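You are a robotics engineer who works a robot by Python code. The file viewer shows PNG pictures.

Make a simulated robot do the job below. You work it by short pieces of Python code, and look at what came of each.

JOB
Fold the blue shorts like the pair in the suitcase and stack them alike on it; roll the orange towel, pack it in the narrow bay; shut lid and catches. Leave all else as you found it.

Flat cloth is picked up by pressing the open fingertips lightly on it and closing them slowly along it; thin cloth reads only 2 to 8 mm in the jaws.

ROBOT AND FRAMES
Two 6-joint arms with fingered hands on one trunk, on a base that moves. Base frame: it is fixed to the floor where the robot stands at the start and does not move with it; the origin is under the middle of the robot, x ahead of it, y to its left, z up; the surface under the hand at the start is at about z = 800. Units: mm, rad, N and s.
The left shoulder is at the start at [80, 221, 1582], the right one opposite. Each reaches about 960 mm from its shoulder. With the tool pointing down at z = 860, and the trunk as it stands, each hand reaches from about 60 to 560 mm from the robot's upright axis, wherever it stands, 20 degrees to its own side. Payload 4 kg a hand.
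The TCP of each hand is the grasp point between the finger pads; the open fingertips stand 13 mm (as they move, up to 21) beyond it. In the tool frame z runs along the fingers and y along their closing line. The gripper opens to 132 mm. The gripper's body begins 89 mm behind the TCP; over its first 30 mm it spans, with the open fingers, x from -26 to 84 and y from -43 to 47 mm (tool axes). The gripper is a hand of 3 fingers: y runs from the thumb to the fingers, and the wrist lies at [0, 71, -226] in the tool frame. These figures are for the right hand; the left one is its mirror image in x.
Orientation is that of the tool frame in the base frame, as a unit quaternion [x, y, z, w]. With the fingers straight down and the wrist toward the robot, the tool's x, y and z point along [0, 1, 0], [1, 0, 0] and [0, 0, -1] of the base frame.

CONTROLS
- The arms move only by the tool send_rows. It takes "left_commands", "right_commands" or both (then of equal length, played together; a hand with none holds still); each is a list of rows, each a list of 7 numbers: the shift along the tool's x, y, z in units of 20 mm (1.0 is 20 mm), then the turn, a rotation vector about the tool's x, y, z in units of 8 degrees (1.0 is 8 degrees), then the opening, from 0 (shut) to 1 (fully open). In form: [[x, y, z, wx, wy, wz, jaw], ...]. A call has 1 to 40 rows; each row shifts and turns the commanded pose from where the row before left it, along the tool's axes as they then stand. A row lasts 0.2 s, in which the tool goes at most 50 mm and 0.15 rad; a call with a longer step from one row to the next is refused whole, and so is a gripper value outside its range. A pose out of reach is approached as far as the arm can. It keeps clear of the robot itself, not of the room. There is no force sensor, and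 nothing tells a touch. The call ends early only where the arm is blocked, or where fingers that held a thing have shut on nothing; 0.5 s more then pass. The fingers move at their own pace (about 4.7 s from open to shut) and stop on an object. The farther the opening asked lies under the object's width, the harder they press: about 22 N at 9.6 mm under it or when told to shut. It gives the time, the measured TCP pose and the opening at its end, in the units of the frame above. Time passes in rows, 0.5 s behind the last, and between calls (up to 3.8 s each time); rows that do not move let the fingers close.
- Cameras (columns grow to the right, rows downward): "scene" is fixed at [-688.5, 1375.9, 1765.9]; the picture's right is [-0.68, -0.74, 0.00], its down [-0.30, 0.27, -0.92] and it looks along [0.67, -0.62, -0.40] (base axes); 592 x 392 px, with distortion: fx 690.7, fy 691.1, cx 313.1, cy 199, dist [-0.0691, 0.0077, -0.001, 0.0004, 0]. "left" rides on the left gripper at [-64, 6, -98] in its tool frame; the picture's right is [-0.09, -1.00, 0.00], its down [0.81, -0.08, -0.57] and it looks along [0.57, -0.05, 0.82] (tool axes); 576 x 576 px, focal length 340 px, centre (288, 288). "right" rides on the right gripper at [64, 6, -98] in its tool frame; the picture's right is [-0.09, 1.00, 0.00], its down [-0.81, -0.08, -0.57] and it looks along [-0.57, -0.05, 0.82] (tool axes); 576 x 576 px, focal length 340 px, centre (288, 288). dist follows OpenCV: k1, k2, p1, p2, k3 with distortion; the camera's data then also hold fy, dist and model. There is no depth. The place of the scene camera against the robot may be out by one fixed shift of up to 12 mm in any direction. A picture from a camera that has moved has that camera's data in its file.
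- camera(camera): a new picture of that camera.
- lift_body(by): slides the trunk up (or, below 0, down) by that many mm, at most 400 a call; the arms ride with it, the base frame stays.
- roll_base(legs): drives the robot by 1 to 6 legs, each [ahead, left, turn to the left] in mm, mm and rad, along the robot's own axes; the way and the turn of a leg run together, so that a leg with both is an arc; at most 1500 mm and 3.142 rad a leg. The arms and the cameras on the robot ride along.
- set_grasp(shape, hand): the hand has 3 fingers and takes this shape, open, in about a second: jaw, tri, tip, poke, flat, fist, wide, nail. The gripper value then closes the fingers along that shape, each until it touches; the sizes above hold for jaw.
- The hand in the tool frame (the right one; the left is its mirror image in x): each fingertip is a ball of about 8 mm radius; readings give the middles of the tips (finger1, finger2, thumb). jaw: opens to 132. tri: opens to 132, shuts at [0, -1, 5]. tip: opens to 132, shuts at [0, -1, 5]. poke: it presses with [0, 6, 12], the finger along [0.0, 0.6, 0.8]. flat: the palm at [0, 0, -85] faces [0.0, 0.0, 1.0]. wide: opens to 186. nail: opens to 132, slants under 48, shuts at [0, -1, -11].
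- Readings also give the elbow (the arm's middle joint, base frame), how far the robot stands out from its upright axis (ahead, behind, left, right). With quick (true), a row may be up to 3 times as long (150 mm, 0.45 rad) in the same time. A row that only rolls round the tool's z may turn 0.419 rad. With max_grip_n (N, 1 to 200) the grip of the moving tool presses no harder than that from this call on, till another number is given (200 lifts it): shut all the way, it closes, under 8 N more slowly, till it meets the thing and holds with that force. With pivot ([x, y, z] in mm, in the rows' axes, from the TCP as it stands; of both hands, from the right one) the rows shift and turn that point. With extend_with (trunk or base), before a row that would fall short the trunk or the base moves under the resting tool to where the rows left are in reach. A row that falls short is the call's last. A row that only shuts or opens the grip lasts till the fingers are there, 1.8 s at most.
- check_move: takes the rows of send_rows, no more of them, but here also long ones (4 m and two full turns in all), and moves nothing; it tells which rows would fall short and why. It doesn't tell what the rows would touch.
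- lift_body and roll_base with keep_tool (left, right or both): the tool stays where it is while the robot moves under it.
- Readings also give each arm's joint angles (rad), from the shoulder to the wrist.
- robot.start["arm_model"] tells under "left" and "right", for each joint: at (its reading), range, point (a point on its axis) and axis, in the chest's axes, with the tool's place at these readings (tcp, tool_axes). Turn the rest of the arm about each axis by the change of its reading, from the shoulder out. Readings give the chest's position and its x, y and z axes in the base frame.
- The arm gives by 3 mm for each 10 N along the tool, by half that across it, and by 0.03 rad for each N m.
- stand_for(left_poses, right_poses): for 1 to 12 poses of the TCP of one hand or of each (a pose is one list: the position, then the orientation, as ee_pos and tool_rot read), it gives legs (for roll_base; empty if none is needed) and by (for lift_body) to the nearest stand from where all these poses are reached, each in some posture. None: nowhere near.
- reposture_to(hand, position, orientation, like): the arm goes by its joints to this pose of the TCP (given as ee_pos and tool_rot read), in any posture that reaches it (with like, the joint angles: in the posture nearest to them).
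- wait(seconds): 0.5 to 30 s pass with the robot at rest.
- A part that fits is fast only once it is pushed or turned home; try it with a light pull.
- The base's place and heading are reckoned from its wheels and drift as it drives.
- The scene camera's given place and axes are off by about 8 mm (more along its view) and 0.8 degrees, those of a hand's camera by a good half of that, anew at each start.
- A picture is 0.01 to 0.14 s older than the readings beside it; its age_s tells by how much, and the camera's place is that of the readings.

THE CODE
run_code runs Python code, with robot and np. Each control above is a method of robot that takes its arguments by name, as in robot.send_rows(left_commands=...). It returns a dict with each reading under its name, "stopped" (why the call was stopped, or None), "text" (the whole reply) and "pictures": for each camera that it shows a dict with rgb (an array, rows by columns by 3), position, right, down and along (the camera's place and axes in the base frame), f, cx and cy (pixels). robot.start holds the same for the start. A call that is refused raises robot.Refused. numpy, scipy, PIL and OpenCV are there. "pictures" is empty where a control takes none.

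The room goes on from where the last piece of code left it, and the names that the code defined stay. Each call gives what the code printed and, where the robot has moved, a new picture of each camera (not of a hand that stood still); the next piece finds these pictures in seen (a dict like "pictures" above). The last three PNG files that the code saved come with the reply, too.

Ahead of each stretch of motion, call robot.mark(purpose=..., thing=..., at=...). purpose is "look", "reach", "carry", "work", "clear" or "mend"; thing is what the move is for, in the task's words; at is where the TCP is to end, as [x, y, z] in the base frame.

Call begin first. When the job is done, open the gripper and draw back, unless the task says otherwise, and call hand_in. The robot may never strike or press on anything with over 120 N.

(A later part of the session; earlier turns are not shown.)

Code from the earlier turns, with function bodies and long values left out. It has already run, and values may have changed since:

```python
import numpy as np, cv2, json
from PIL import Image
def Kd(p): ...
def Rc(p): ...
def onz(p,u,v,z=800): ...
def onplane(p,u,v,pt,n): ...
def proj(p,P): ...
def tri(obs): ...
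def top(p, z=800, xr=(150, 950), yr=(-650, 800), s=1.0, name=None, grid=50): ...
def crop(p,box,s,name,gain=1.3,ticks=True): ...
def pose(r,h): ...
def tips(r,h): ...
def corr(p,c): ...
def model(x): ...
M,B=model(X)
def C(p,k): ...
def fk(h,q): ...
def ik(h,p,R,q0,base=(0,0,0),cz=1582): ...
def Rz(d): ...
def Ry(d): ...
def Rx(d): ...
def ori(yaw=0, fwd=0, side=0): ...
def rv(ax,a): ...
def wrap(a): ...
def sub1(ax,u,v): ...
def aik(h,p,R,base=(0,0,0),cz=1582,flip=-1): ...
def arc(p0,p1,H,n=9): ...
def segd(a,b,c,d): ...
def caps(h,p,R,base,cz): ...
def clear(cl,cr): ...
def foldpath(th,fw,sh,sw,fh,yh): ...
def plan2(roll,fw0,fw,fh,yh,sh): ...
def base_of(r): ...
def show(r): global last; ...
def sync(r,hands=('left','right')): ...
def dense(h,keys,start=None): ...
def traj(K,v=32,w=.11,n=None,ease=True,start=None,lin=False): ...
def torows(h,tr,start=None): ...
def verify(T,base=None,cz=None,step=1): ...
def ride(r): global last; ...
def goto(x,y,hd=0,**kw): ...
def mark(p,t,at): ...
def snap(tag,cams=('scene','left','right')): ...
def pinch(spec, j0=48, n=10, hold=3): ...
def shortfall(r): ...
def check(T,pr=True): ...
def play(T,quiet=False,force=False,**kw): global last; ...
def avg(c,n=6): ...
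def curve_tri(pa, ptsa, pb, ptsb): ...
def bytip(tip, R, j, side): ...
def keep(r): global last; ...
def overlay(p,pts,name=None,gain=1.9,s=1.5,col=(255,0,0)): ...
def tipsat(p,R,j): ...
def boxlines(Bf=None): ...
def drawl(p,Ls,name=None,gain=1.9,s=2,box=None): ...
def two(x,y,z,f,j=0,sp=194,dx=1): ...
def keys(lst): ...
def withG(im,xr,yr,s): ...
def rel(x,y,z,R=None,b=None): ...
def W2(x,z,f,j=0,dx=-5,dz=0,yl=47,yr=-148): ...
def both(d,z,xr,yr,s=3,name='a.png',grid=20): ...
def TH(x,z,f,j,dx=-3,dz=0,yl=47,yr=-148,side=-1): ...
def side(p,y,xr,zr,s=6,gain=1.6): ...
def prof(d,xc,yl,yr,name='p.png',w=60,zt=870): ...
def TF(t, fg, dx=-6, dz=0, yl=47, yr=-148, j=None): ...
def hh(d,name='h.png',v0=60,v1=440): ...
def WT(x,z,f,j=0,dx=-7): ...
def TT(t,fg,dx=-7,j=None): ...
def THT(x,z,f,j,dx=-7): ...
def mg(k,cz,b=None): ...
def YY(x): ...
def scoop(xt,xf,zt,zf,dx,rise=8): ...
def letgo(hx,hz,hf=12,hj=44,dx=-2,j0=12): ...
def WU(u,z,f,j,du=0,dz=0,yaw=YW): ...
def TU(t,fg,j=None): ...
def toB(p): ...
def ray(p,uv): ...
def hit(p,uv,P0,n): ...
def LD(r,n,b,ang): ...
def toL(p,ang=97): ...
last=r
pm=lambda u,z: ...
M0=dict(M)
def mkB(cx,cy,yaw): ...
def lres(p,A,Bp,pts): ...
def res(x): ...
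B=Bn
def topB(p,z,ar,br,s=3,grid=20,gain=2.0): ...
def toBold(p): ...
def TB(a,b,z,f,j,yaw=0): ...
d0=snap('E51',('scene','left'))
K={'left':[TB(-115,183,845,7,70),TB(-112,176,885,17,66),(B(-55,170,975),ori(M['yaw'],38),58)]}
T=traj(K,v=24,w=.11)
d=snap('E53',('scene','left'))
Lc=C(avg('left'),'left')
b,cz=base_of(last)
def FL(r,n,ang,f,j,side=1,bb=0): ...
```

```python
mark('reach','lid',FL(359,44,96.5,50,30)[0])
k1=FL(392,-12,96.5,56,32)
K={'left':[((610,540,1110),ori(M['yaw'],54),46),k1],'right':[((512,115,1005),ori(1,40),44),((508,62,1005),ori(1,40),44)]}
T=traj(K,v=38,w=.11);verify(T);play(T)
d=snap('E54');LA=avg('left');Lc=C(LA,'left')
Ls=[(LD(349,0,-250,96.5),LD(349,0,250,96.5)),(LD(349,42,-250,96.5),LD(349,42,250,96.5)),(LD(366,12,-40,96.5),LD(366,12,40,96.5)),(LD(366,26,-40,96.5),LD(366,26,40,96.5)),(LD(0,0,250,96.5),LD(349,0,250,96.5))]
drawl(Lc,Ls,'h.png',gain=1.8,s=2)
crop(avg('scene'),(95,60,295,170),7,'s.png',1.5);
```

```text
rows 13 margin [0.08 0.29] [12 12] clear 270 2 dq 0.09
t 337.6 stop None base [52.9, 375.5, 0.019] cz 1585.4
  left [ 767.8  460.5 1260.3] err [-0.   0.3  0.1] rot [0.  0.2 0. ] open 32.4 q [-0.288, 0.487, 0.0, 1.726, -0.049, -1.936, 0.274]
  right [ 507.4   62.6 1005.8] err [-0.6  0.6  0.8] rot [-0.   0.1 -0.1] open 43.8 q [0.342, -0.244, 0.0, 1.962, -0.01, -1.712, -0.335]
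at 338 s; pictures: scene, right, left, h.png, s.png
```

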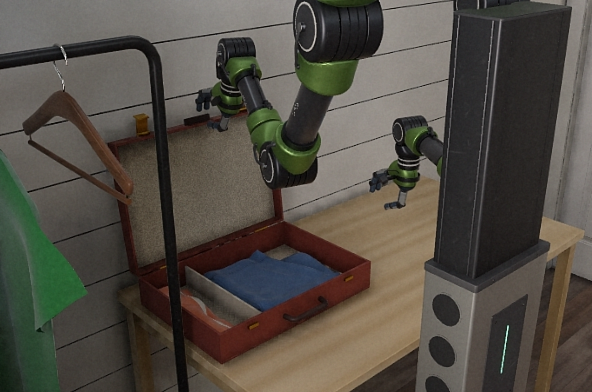

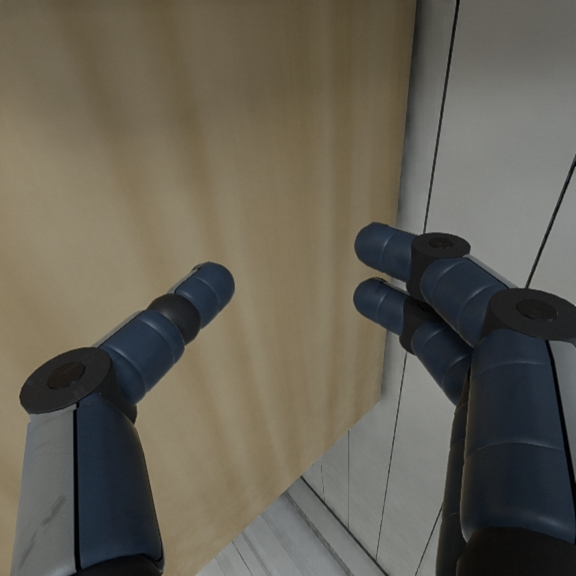

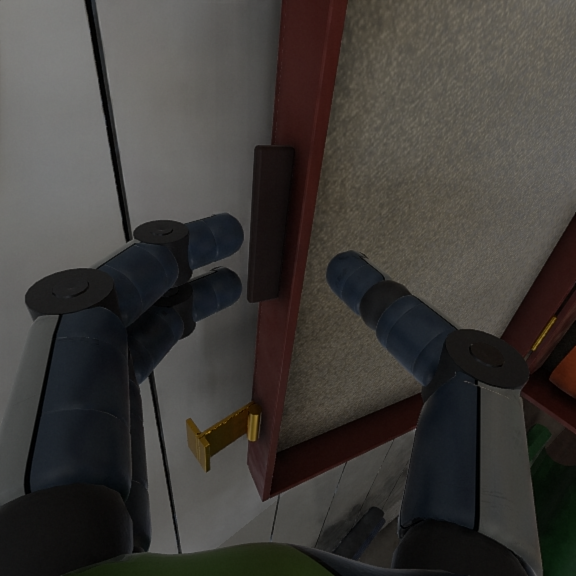

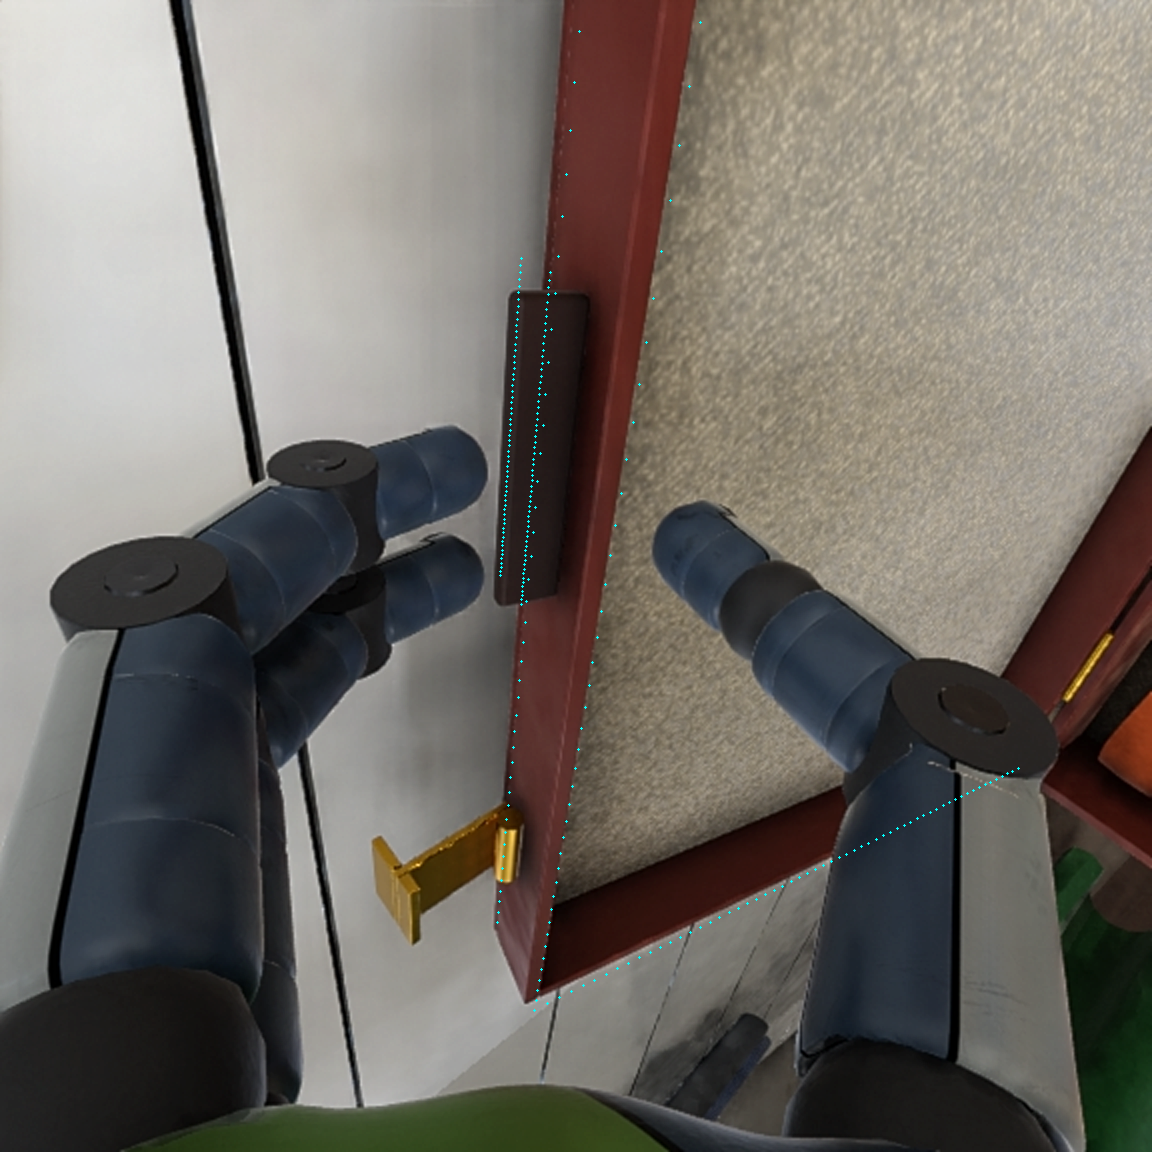

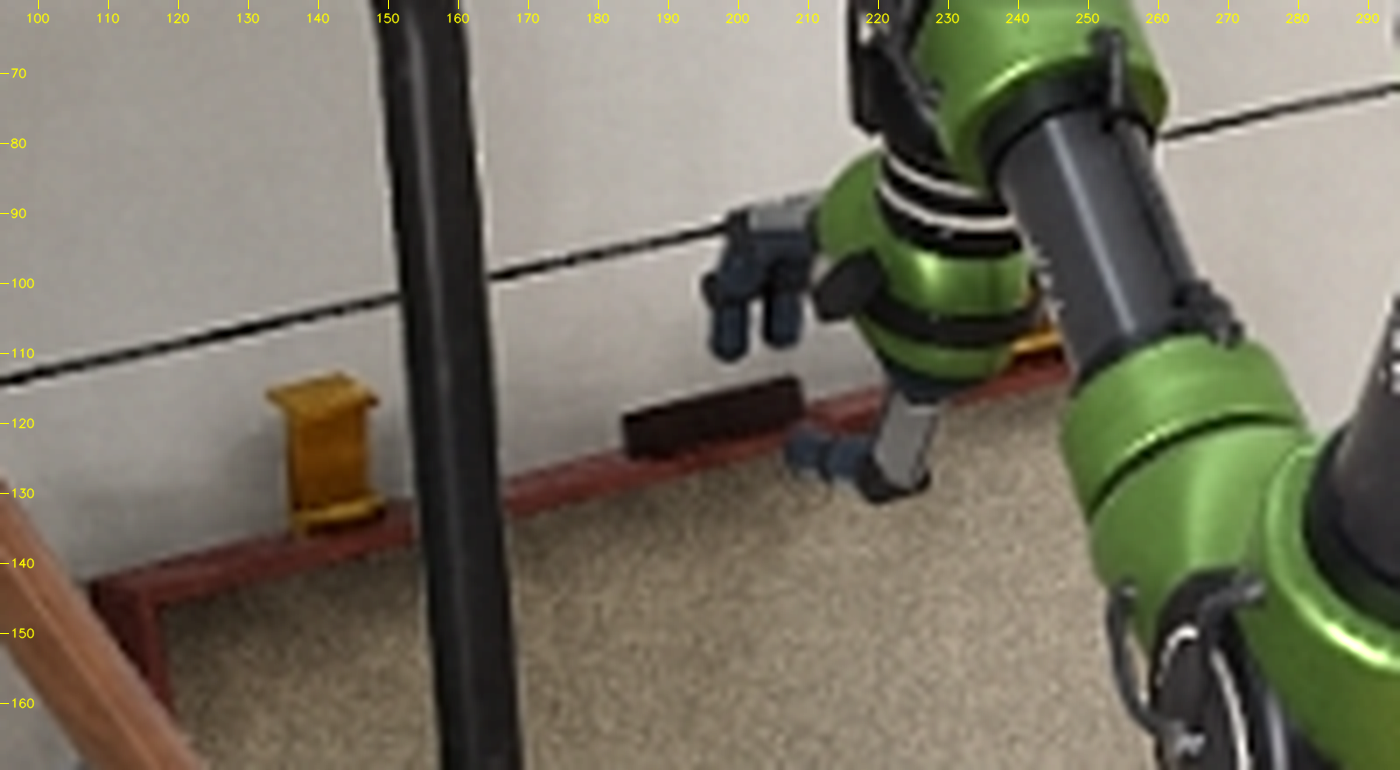

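```python
def toNew(S):
    S=dict(S);Rr=rv([0,0,1],np.radians(M['yaw']-M0['yaw']))
    S['position']=Rr@(np.array(S['position'],float)-[M0['cx'],M0['cy'],0])+[M['cx'],M['cy'],0]
    for k in ('right','down','along'): S[k]=Rr@np.array(S[k],float)
    return S
S=toNew(C(avg('scene'),'scene'));print(proj(S,tips(last,'left')))
def tri2(lst):
    A=np.zeros((3,3));bb=np.zeros(3);R_=[]
    for p,uv,w in lst:
        o,r=ray(p,*uv);Pm=(np.eye(3)-np.outer(r,r))*w;A+=Pm;bb+=Pm@o;R_.append((o,r))
    X=np.linalg.solve(A,bb);return X,[round(float(np.linalg.norm(np.cross(X-o,r))),1) for o,r in R_]
for nm,h_,s_ in (('rimL',(264,500.5),(115.5,143.5)),('outL',(248,464),(107,142.8)),('tabLFB',(279,297),(185.3,125)),('tabRFB',(295,148),(209.3,119)),('tabLTB',(248,301),(183.2,118.6)),('tabRTB',(255,146),(207.5,112.8)),
   ('lip front L',(207,471),(137.6,119.6)),('lip front R',(205,440),(148.6,116.6)),('lip back R',(187,419),(143.2,113)),('pin L',(253,441),(137.5,134.2)),('pin R',(255,413),(148.8,131.2))):
    X,e=tri2([(Lc,h_,10),(S,s_,1)]);er=None
    print(nm,X.round(),toL(X,96.5).round(1),e)
crop(LA,(170,380,290,510),8,'h.png',2.2);
```

```text
[[205.75 105.7 ]
 [197.87 107.43]
 [209.42 123.23]]
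rimL [ 785.  711. 1234.] [349.6   3.8 249.8] [0.3, 3.2]
outL [ 822.  717. 1229.] [348.9  40.9 253.8] [0.5, 4.7]
tabLFB [ 806.  505. 1236.] [352.5  15.4  42.3] [0.5, 5.1]
tabRFB [ 811.  428. 1235.] [352.6  17.2 -34.6] [0.5, 5.2]
tabLTB [ 811.  506. 1252.] [369.3  18.7  43.5] [0.5, 4.8]
tabRTB [ 817.  428. 1252.] [369.6  20.7 -34.4] [0.5, 5.3]
lip front L [ 800.  640. 1279.] [396.   10.4 178. ] [0.6, 6.0]
lip front R [ 804.  607. 1279.] [396.1  13.1 145.1] [0.5, 5.3]
lip back R [ 826.  610. 1283.] [402.6  34.1 146.7] [0.4, 4.4]
pin L [ 805.  642. 1240.] [357.5  19.5 180. ] [0.5, 5.1]
pin R [ 807.  609. 1240.] [357.6  20.5 147. ] [0.5, 4.8]
at 338 s; pictures: h.png
```

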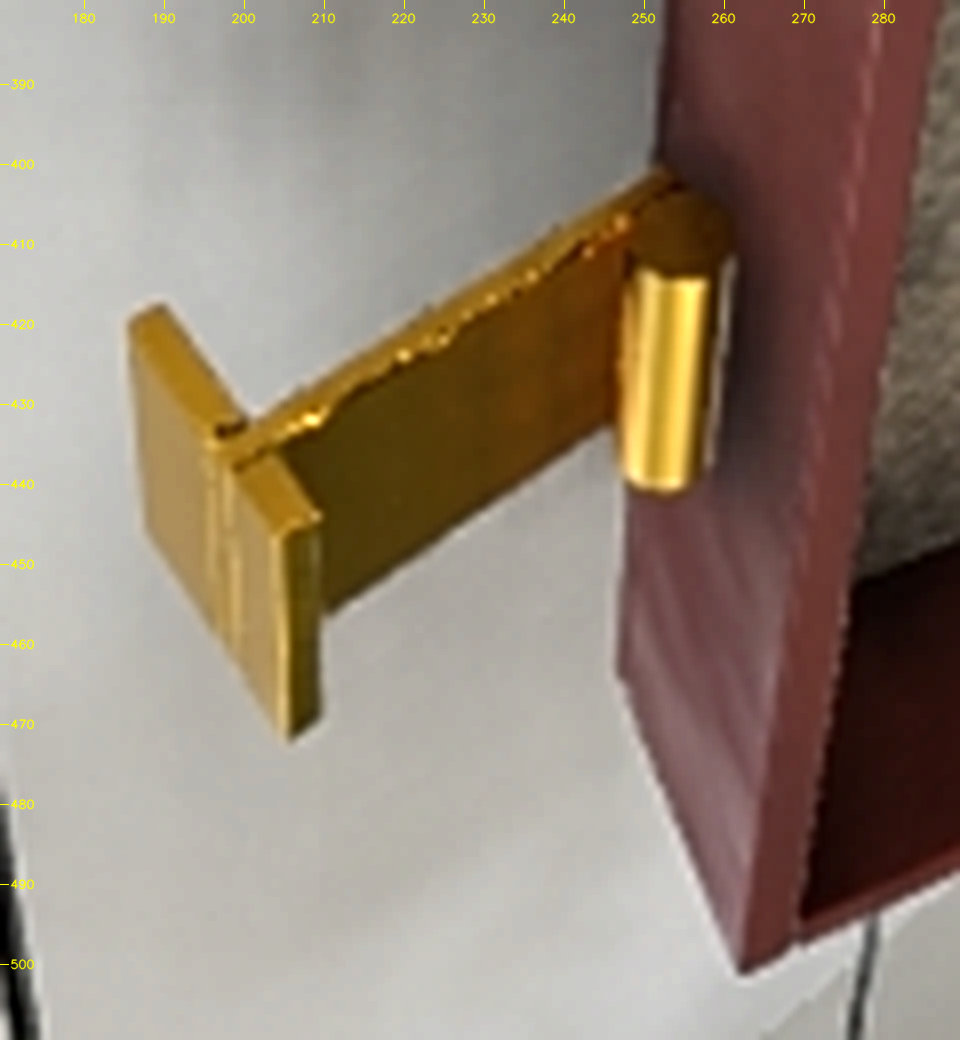

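```python
pl=avg('left');ps=avg('scene');pr_=avg('right')
cl=C(pl,'left')
def lidlines(ang):
    L=[]
    for n in (0,41):
        L+=[(LD(350,n,-251,ang),LD(350,n,251,ang)),(LD(0,n,-251,ang),LD(350,n,-251,ang)),(LD(0,n,251,ang),LD(350,n,251,ang))]
    L+=[(LD(351,15,-35,ang),LD(369.5,15,-35,ang)),(LD(351,15,43,ang),LD(369.5,15,43,ang)),(LD(369.5,15,-35,ang),LD(369.5,15,43,ang))]
    return L
drawl(cl,lidlines(96.5),'a.png',gain=1.4,s=2)
cs=toNew(C(ps,'scene'))
drawl(cs,lidlines(96.5),'b.png',gain=1.2,s=2)
crop(pr_,(0,0,576,576),2,'c.png',1.4)
print(np.round([toL(t,96.5) for t in tips(last,'left')],1))
```

```text
[[391.3 -12.4 -11.7]
 [391.2 -11.5  12.5]
 [349.4 -35.7  -0.9]]
at 338 s; pictures: a.png, b.png, c.png
```

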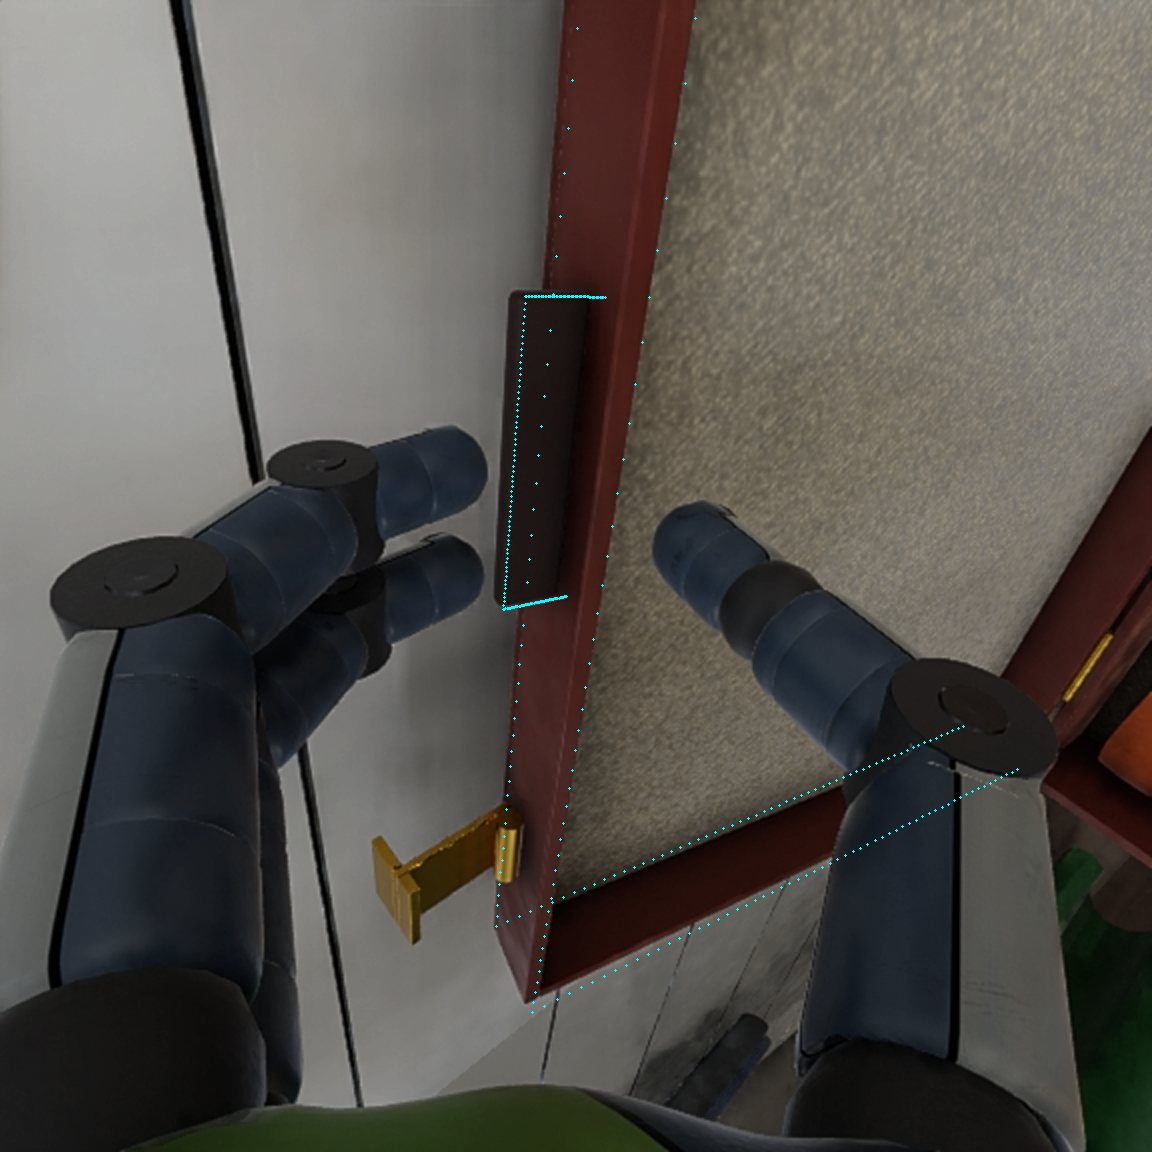

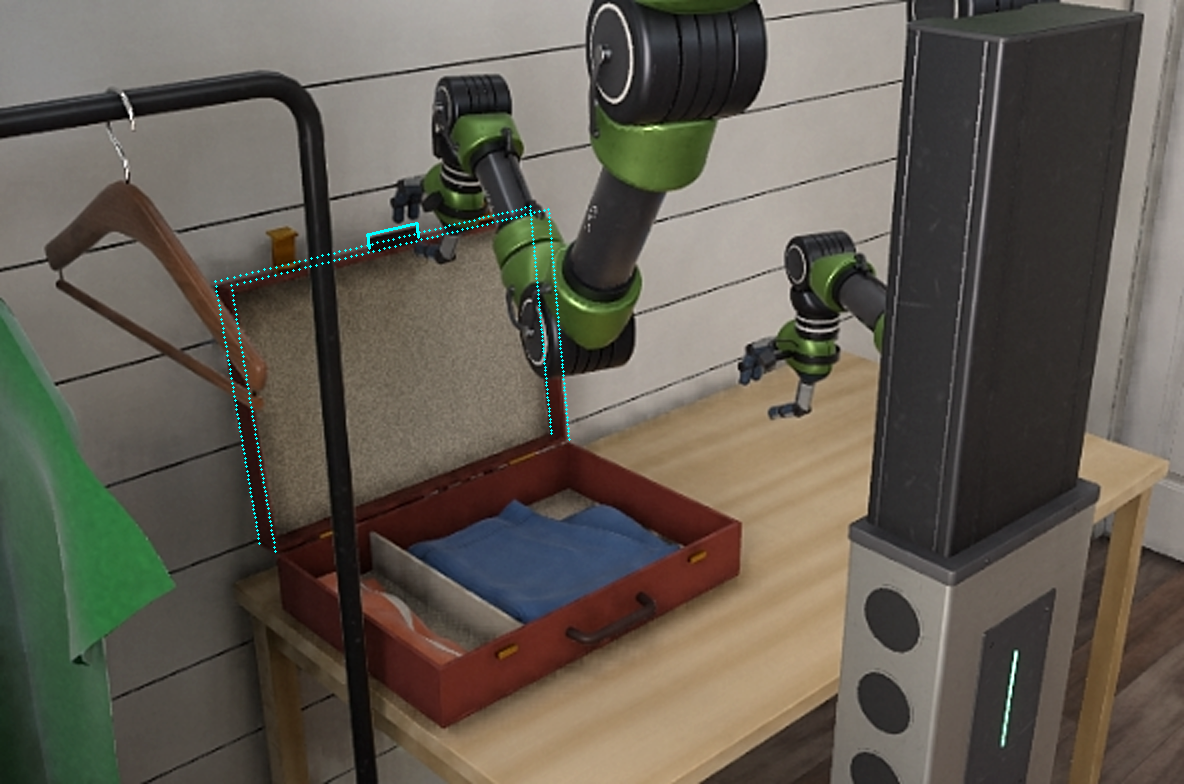

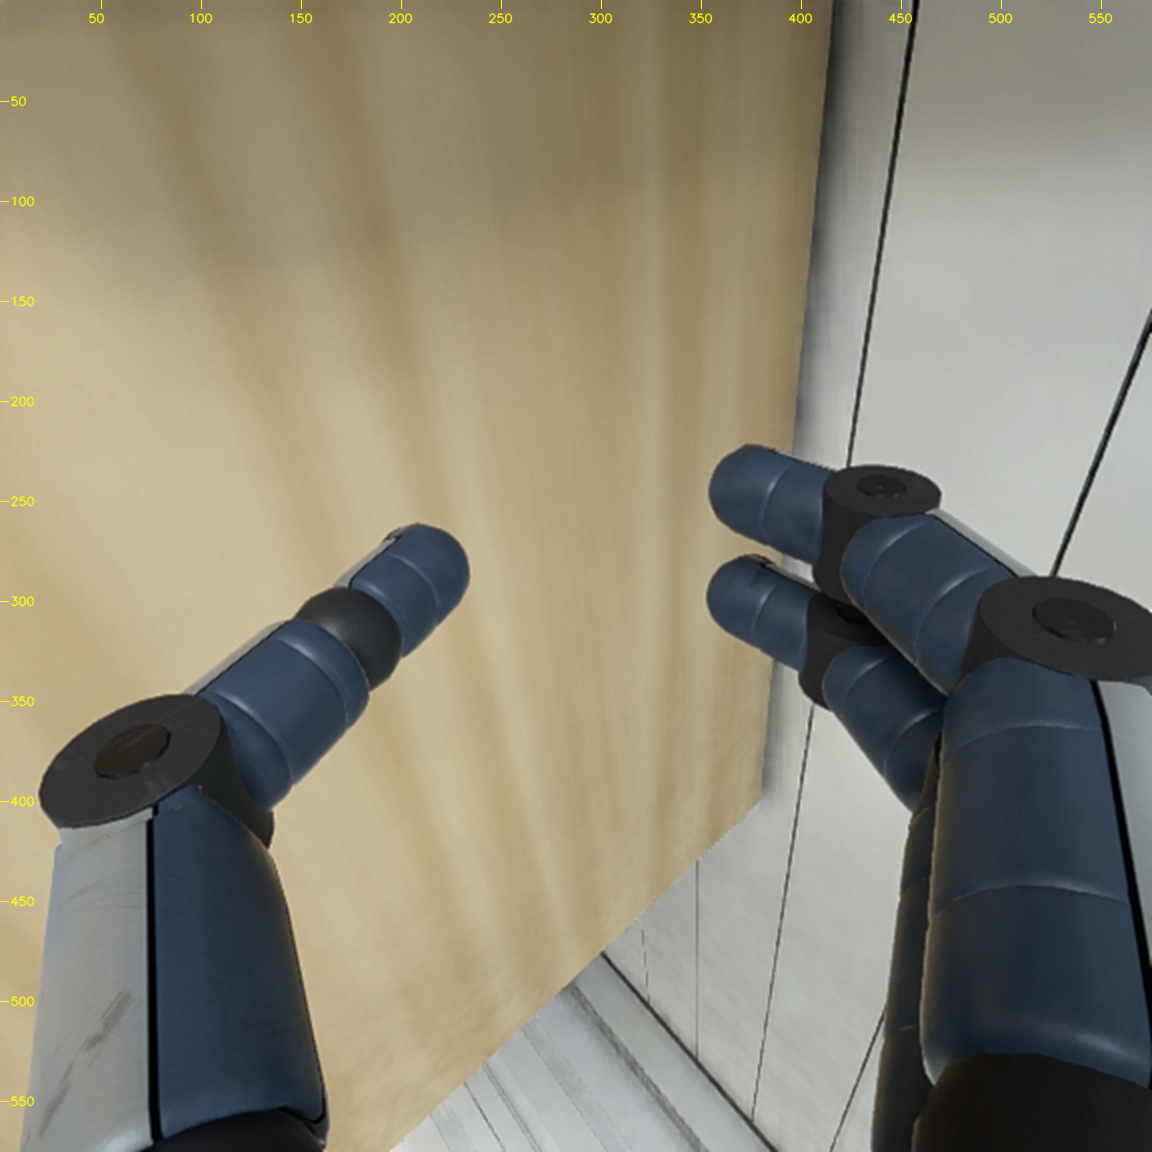

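```python
sync(last)
K={'left':[FL(386,10,96.5,52,48,1,4),FL(383,32,96.5,50,50,1,4),FL(373,40,96.5,50,44,1,4),FL(362,37,96.5,50,34,1,4)]}
T=traj(K,v=12)
verify(T)
for p,R,j in T['left']:
    t=tipsat(p,R,j);print(np.round(toL(t[0],96.5)[:2]),np.round(toL(t[2],96.5)[:2]),round(j))
mark('reach','lid',T['left'][-1][0])
r=play(T)
print(np.round([toL(t,96.5) for t in tips(last,'left')],1))
pl=avg('left');cl=C(pl,'left');drawl(cl,lidlines(96.5),'a.png',gain=1.4,s=2)
```

```text
rows 7 margin [0.07 0.29] [2 0] clear 303 0 dq 0.06
[389.  -7.] [343. -33.] 36
[386.   3.] [335. -28.] 43
[384.  14.] [330. -21.] 48
[383.  26.] [328. -10.] 49
[379.  36.] [326.   0.] 48
[369.  40.] [322.   7.] 41
[361.  37.] [319.   8.] 34
t 340.3 stop None base [52.9, 375.5, 0.019] cz 1585.3
  left [ 810.4  466.3 1226.1] err [-0.1  0.2  0.1] rot [-0.1  0.1  0.2] open 33.0 q [-0.248, 0.606, 0.0, 1.456, -0.01, -1.883, 0.257]
  right [ 507.6   62.6 1005.7] err [ 0.2  0.  -0.1] rot [0. 0. 0.] open 43.8 q [0.34, -0.244, 0.0, 1.962, -0.01, -1.712, -0.335]
[[361.1  38.5  -7.8]
 [360.8  36.8  16.1]
 [318.6   7.4   2.8]]
at 340 s; pictures: scene, left, a.png
```

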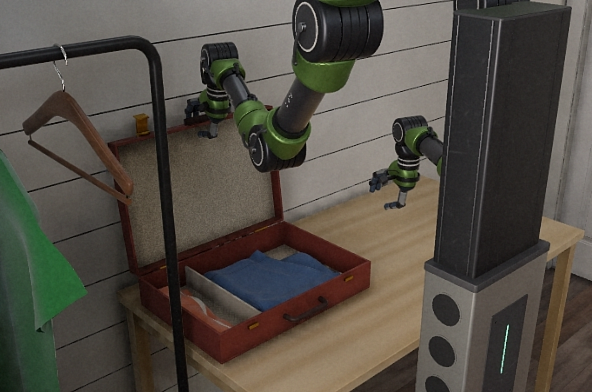

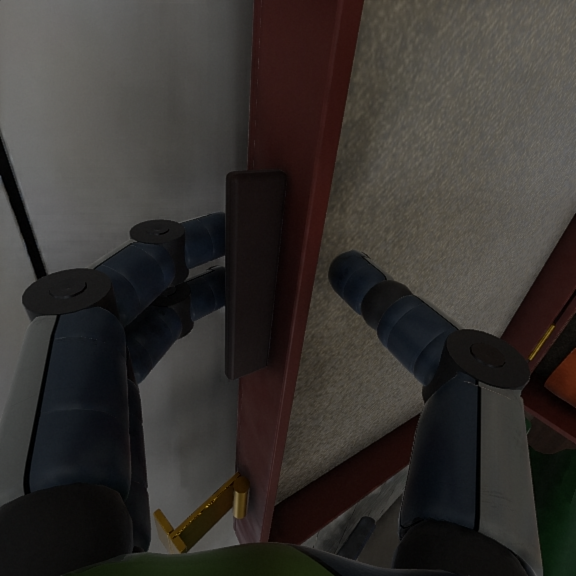

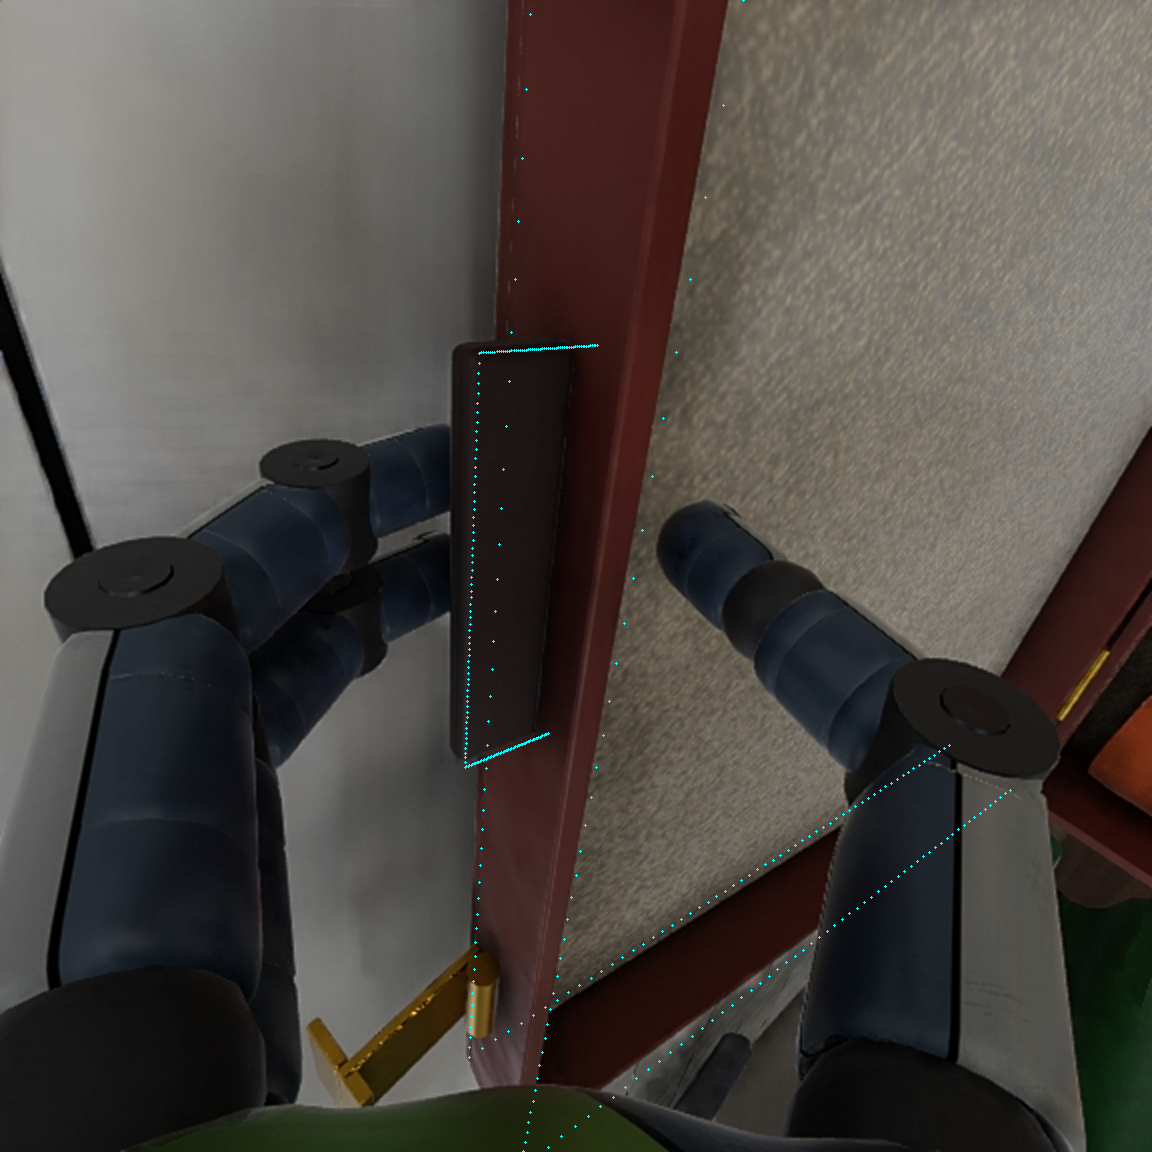

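```python
angs=[95,91,87,83,79,75,72];fs=[50.5,53,55,57,59,60,60.5]
K={'left':[FL(362,34,a,f,32,1,4) for a,f in zip(angs,fs)]}
T=traj(K,v=14)
verify(T)
for (p,R,j),a in zip(K['left'],angs):
    t=tipsat(p,R,j);print(a,np.round(toL(t[0],a)[:2]),np.round(toL(t[2],a)[:2]),round(j))
mark('work','lid',T['left'][-1][0])
r=play(T)
print(np.round([toL(t,72) for t in tips(last,'left')],1))
pl=avg('left');cl=C(pl,'left');drawl(cl,lidlines(72),'a.png',gain=1.4,s=2)
cs=toNew(C(avg('scene'),'scene'));drawl(cs,lidlines(72)+boxlines(B),'b.png',gain=1.2,s=3,box=(80,60,420,380))
```

```text
rows 13 margin [0.1  0.29] [4 0] clear 293 12 dq 0.07
95 [361.  34.] [322.   6.] 32
91 [361.  34.] [322.   5.] 32
87 [361.  34.] [323.   3.] 32
83 [361.  34.] [324.   2.] 32
79 [361.  34.] [326.   1.] 32
75 [361.  34.] [327.  -1.] 32
72 [361.  34.] [329.  -3.] 32
t 343.3 stop None base [52.9, 375.5, 0.019] cz 1585.3
  left [ 656.7  460.2 1222.6] err [-0.5  0.8 -0.3] rot [ 0.   0.1 -0. ] open 31.5 q [-0.374, 0.145, 0.0, 2.073, -0.101, -1.871, 0.335]
  right [ 507.5   62.8 1005.7] err [ 0.1  0.2 -0.1] rot [0. 0. 0.] open 43.8 q [0.34, -0.243, 0.0, 1.96, -0.01, -1.712, -0.335]
[[362.   33.6  -6.7]
 [360.   34.7  17.1]
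 [327.6  -4.9   3.2]]
at 343 s; pictures: scene, left, a.png, b.png
```

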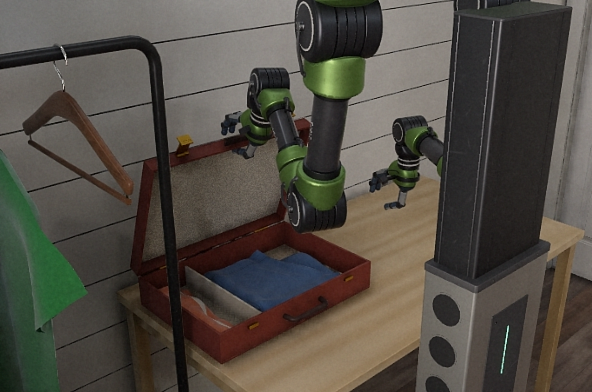

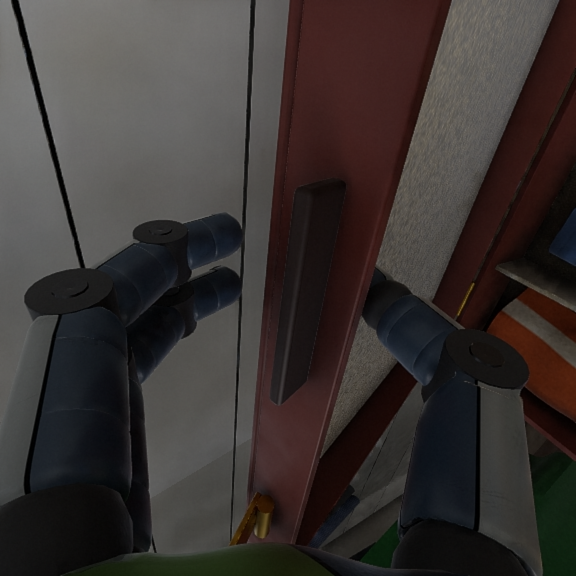

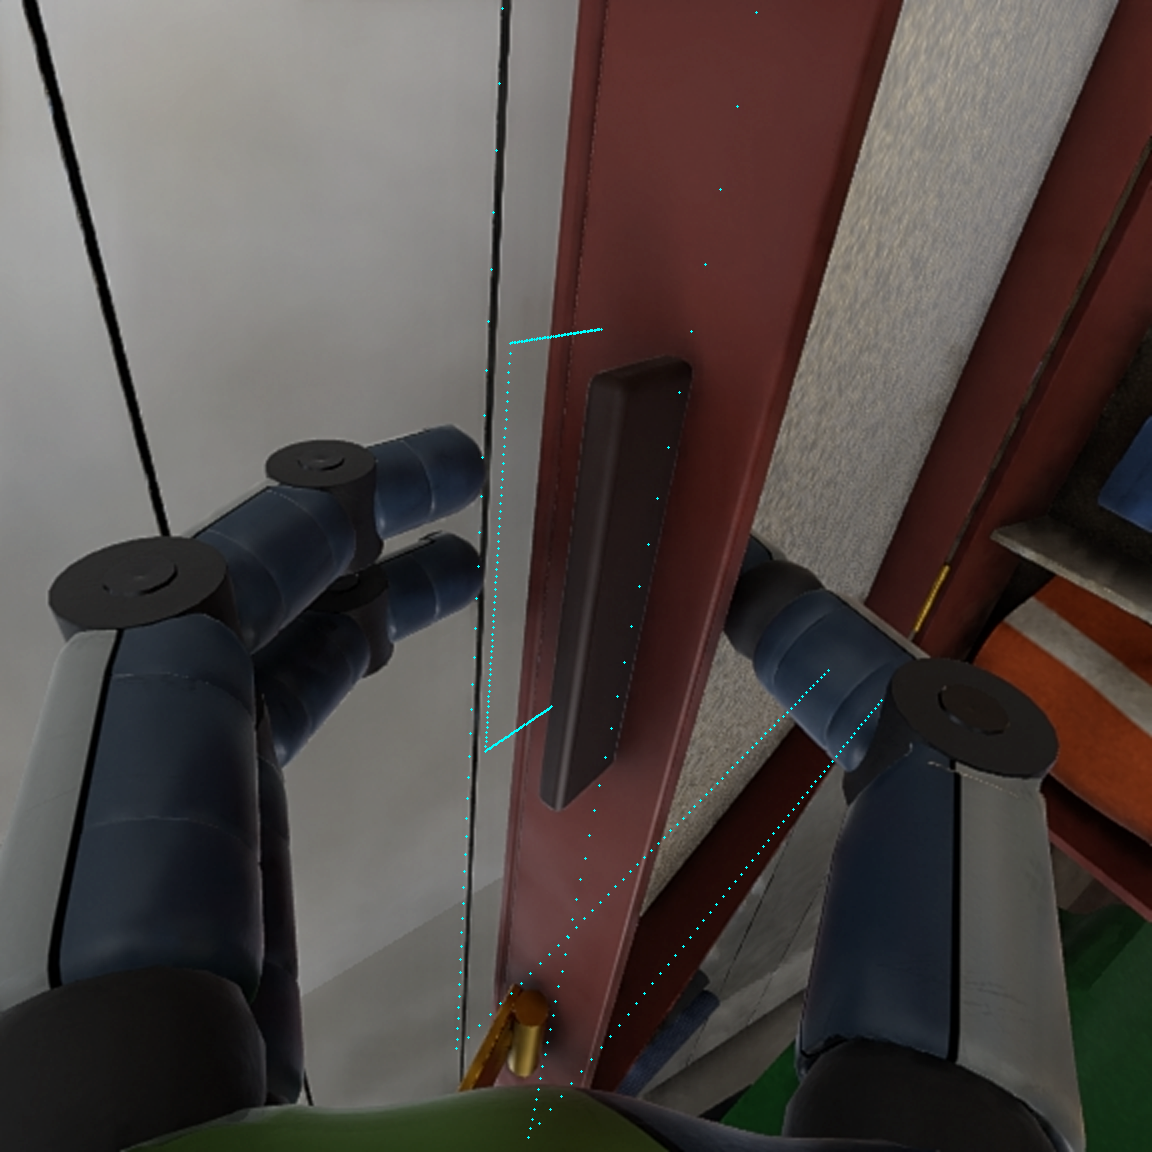

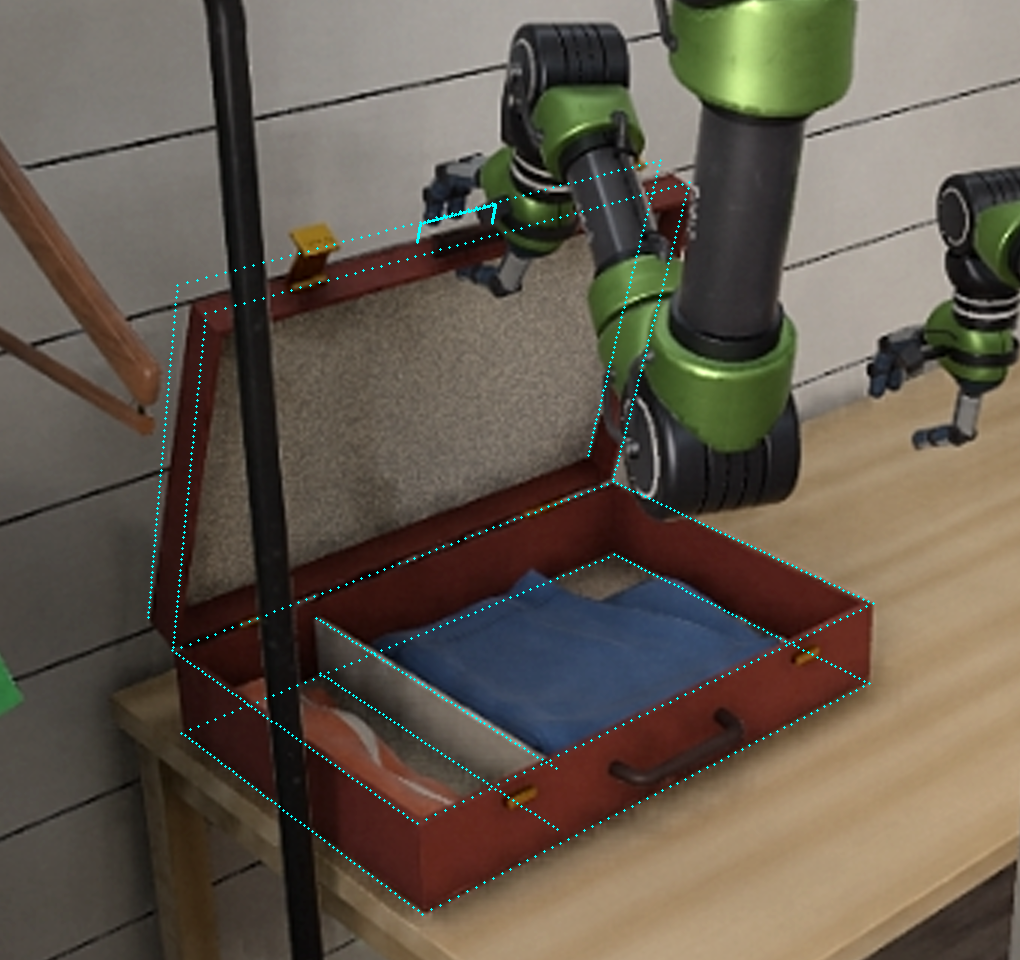

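```python
def lidlines(ang,nt=19):
    L=[]
    for n in (2,41):
        L+=[(LD(350,n,-251,ang),LD(350,n,251,ang)),(LD(0,n,-251,ang),LD(350,n,-251,ang)),(LD(0,n,251,ang),LD(350,n,251,ang))]
    L+=[(LD(351,nt,-35,ang),LD(369.5,nt,-35,ang)),(LD(351,nt,43,ang),LD(369.5,nt,43,ang)),(LD(369.5,nt,-35,ang),LD(369.5,nt,43,ang))]
    return L
ims=[drawl(cl,lidlines(a),None,gain=1.6,s=2,box=(200,100,480,560)) for a in (69.5,68.5,67.5)]
Image.fromarray(np.hstack(ims)).save('a.png')
ims=[drawl(cs,lidlines(a),None,gain=1.3,s=4,box=(120,100,330,290)) for a in (69,67.5)]
Image.fromarray(np.hstack(ims)).save('b.png')
crop(cs,(200,90,300,180),10,'c.png',1.6)
```

```text
at 343 s; pictures: a.png, b.png, c.png
```

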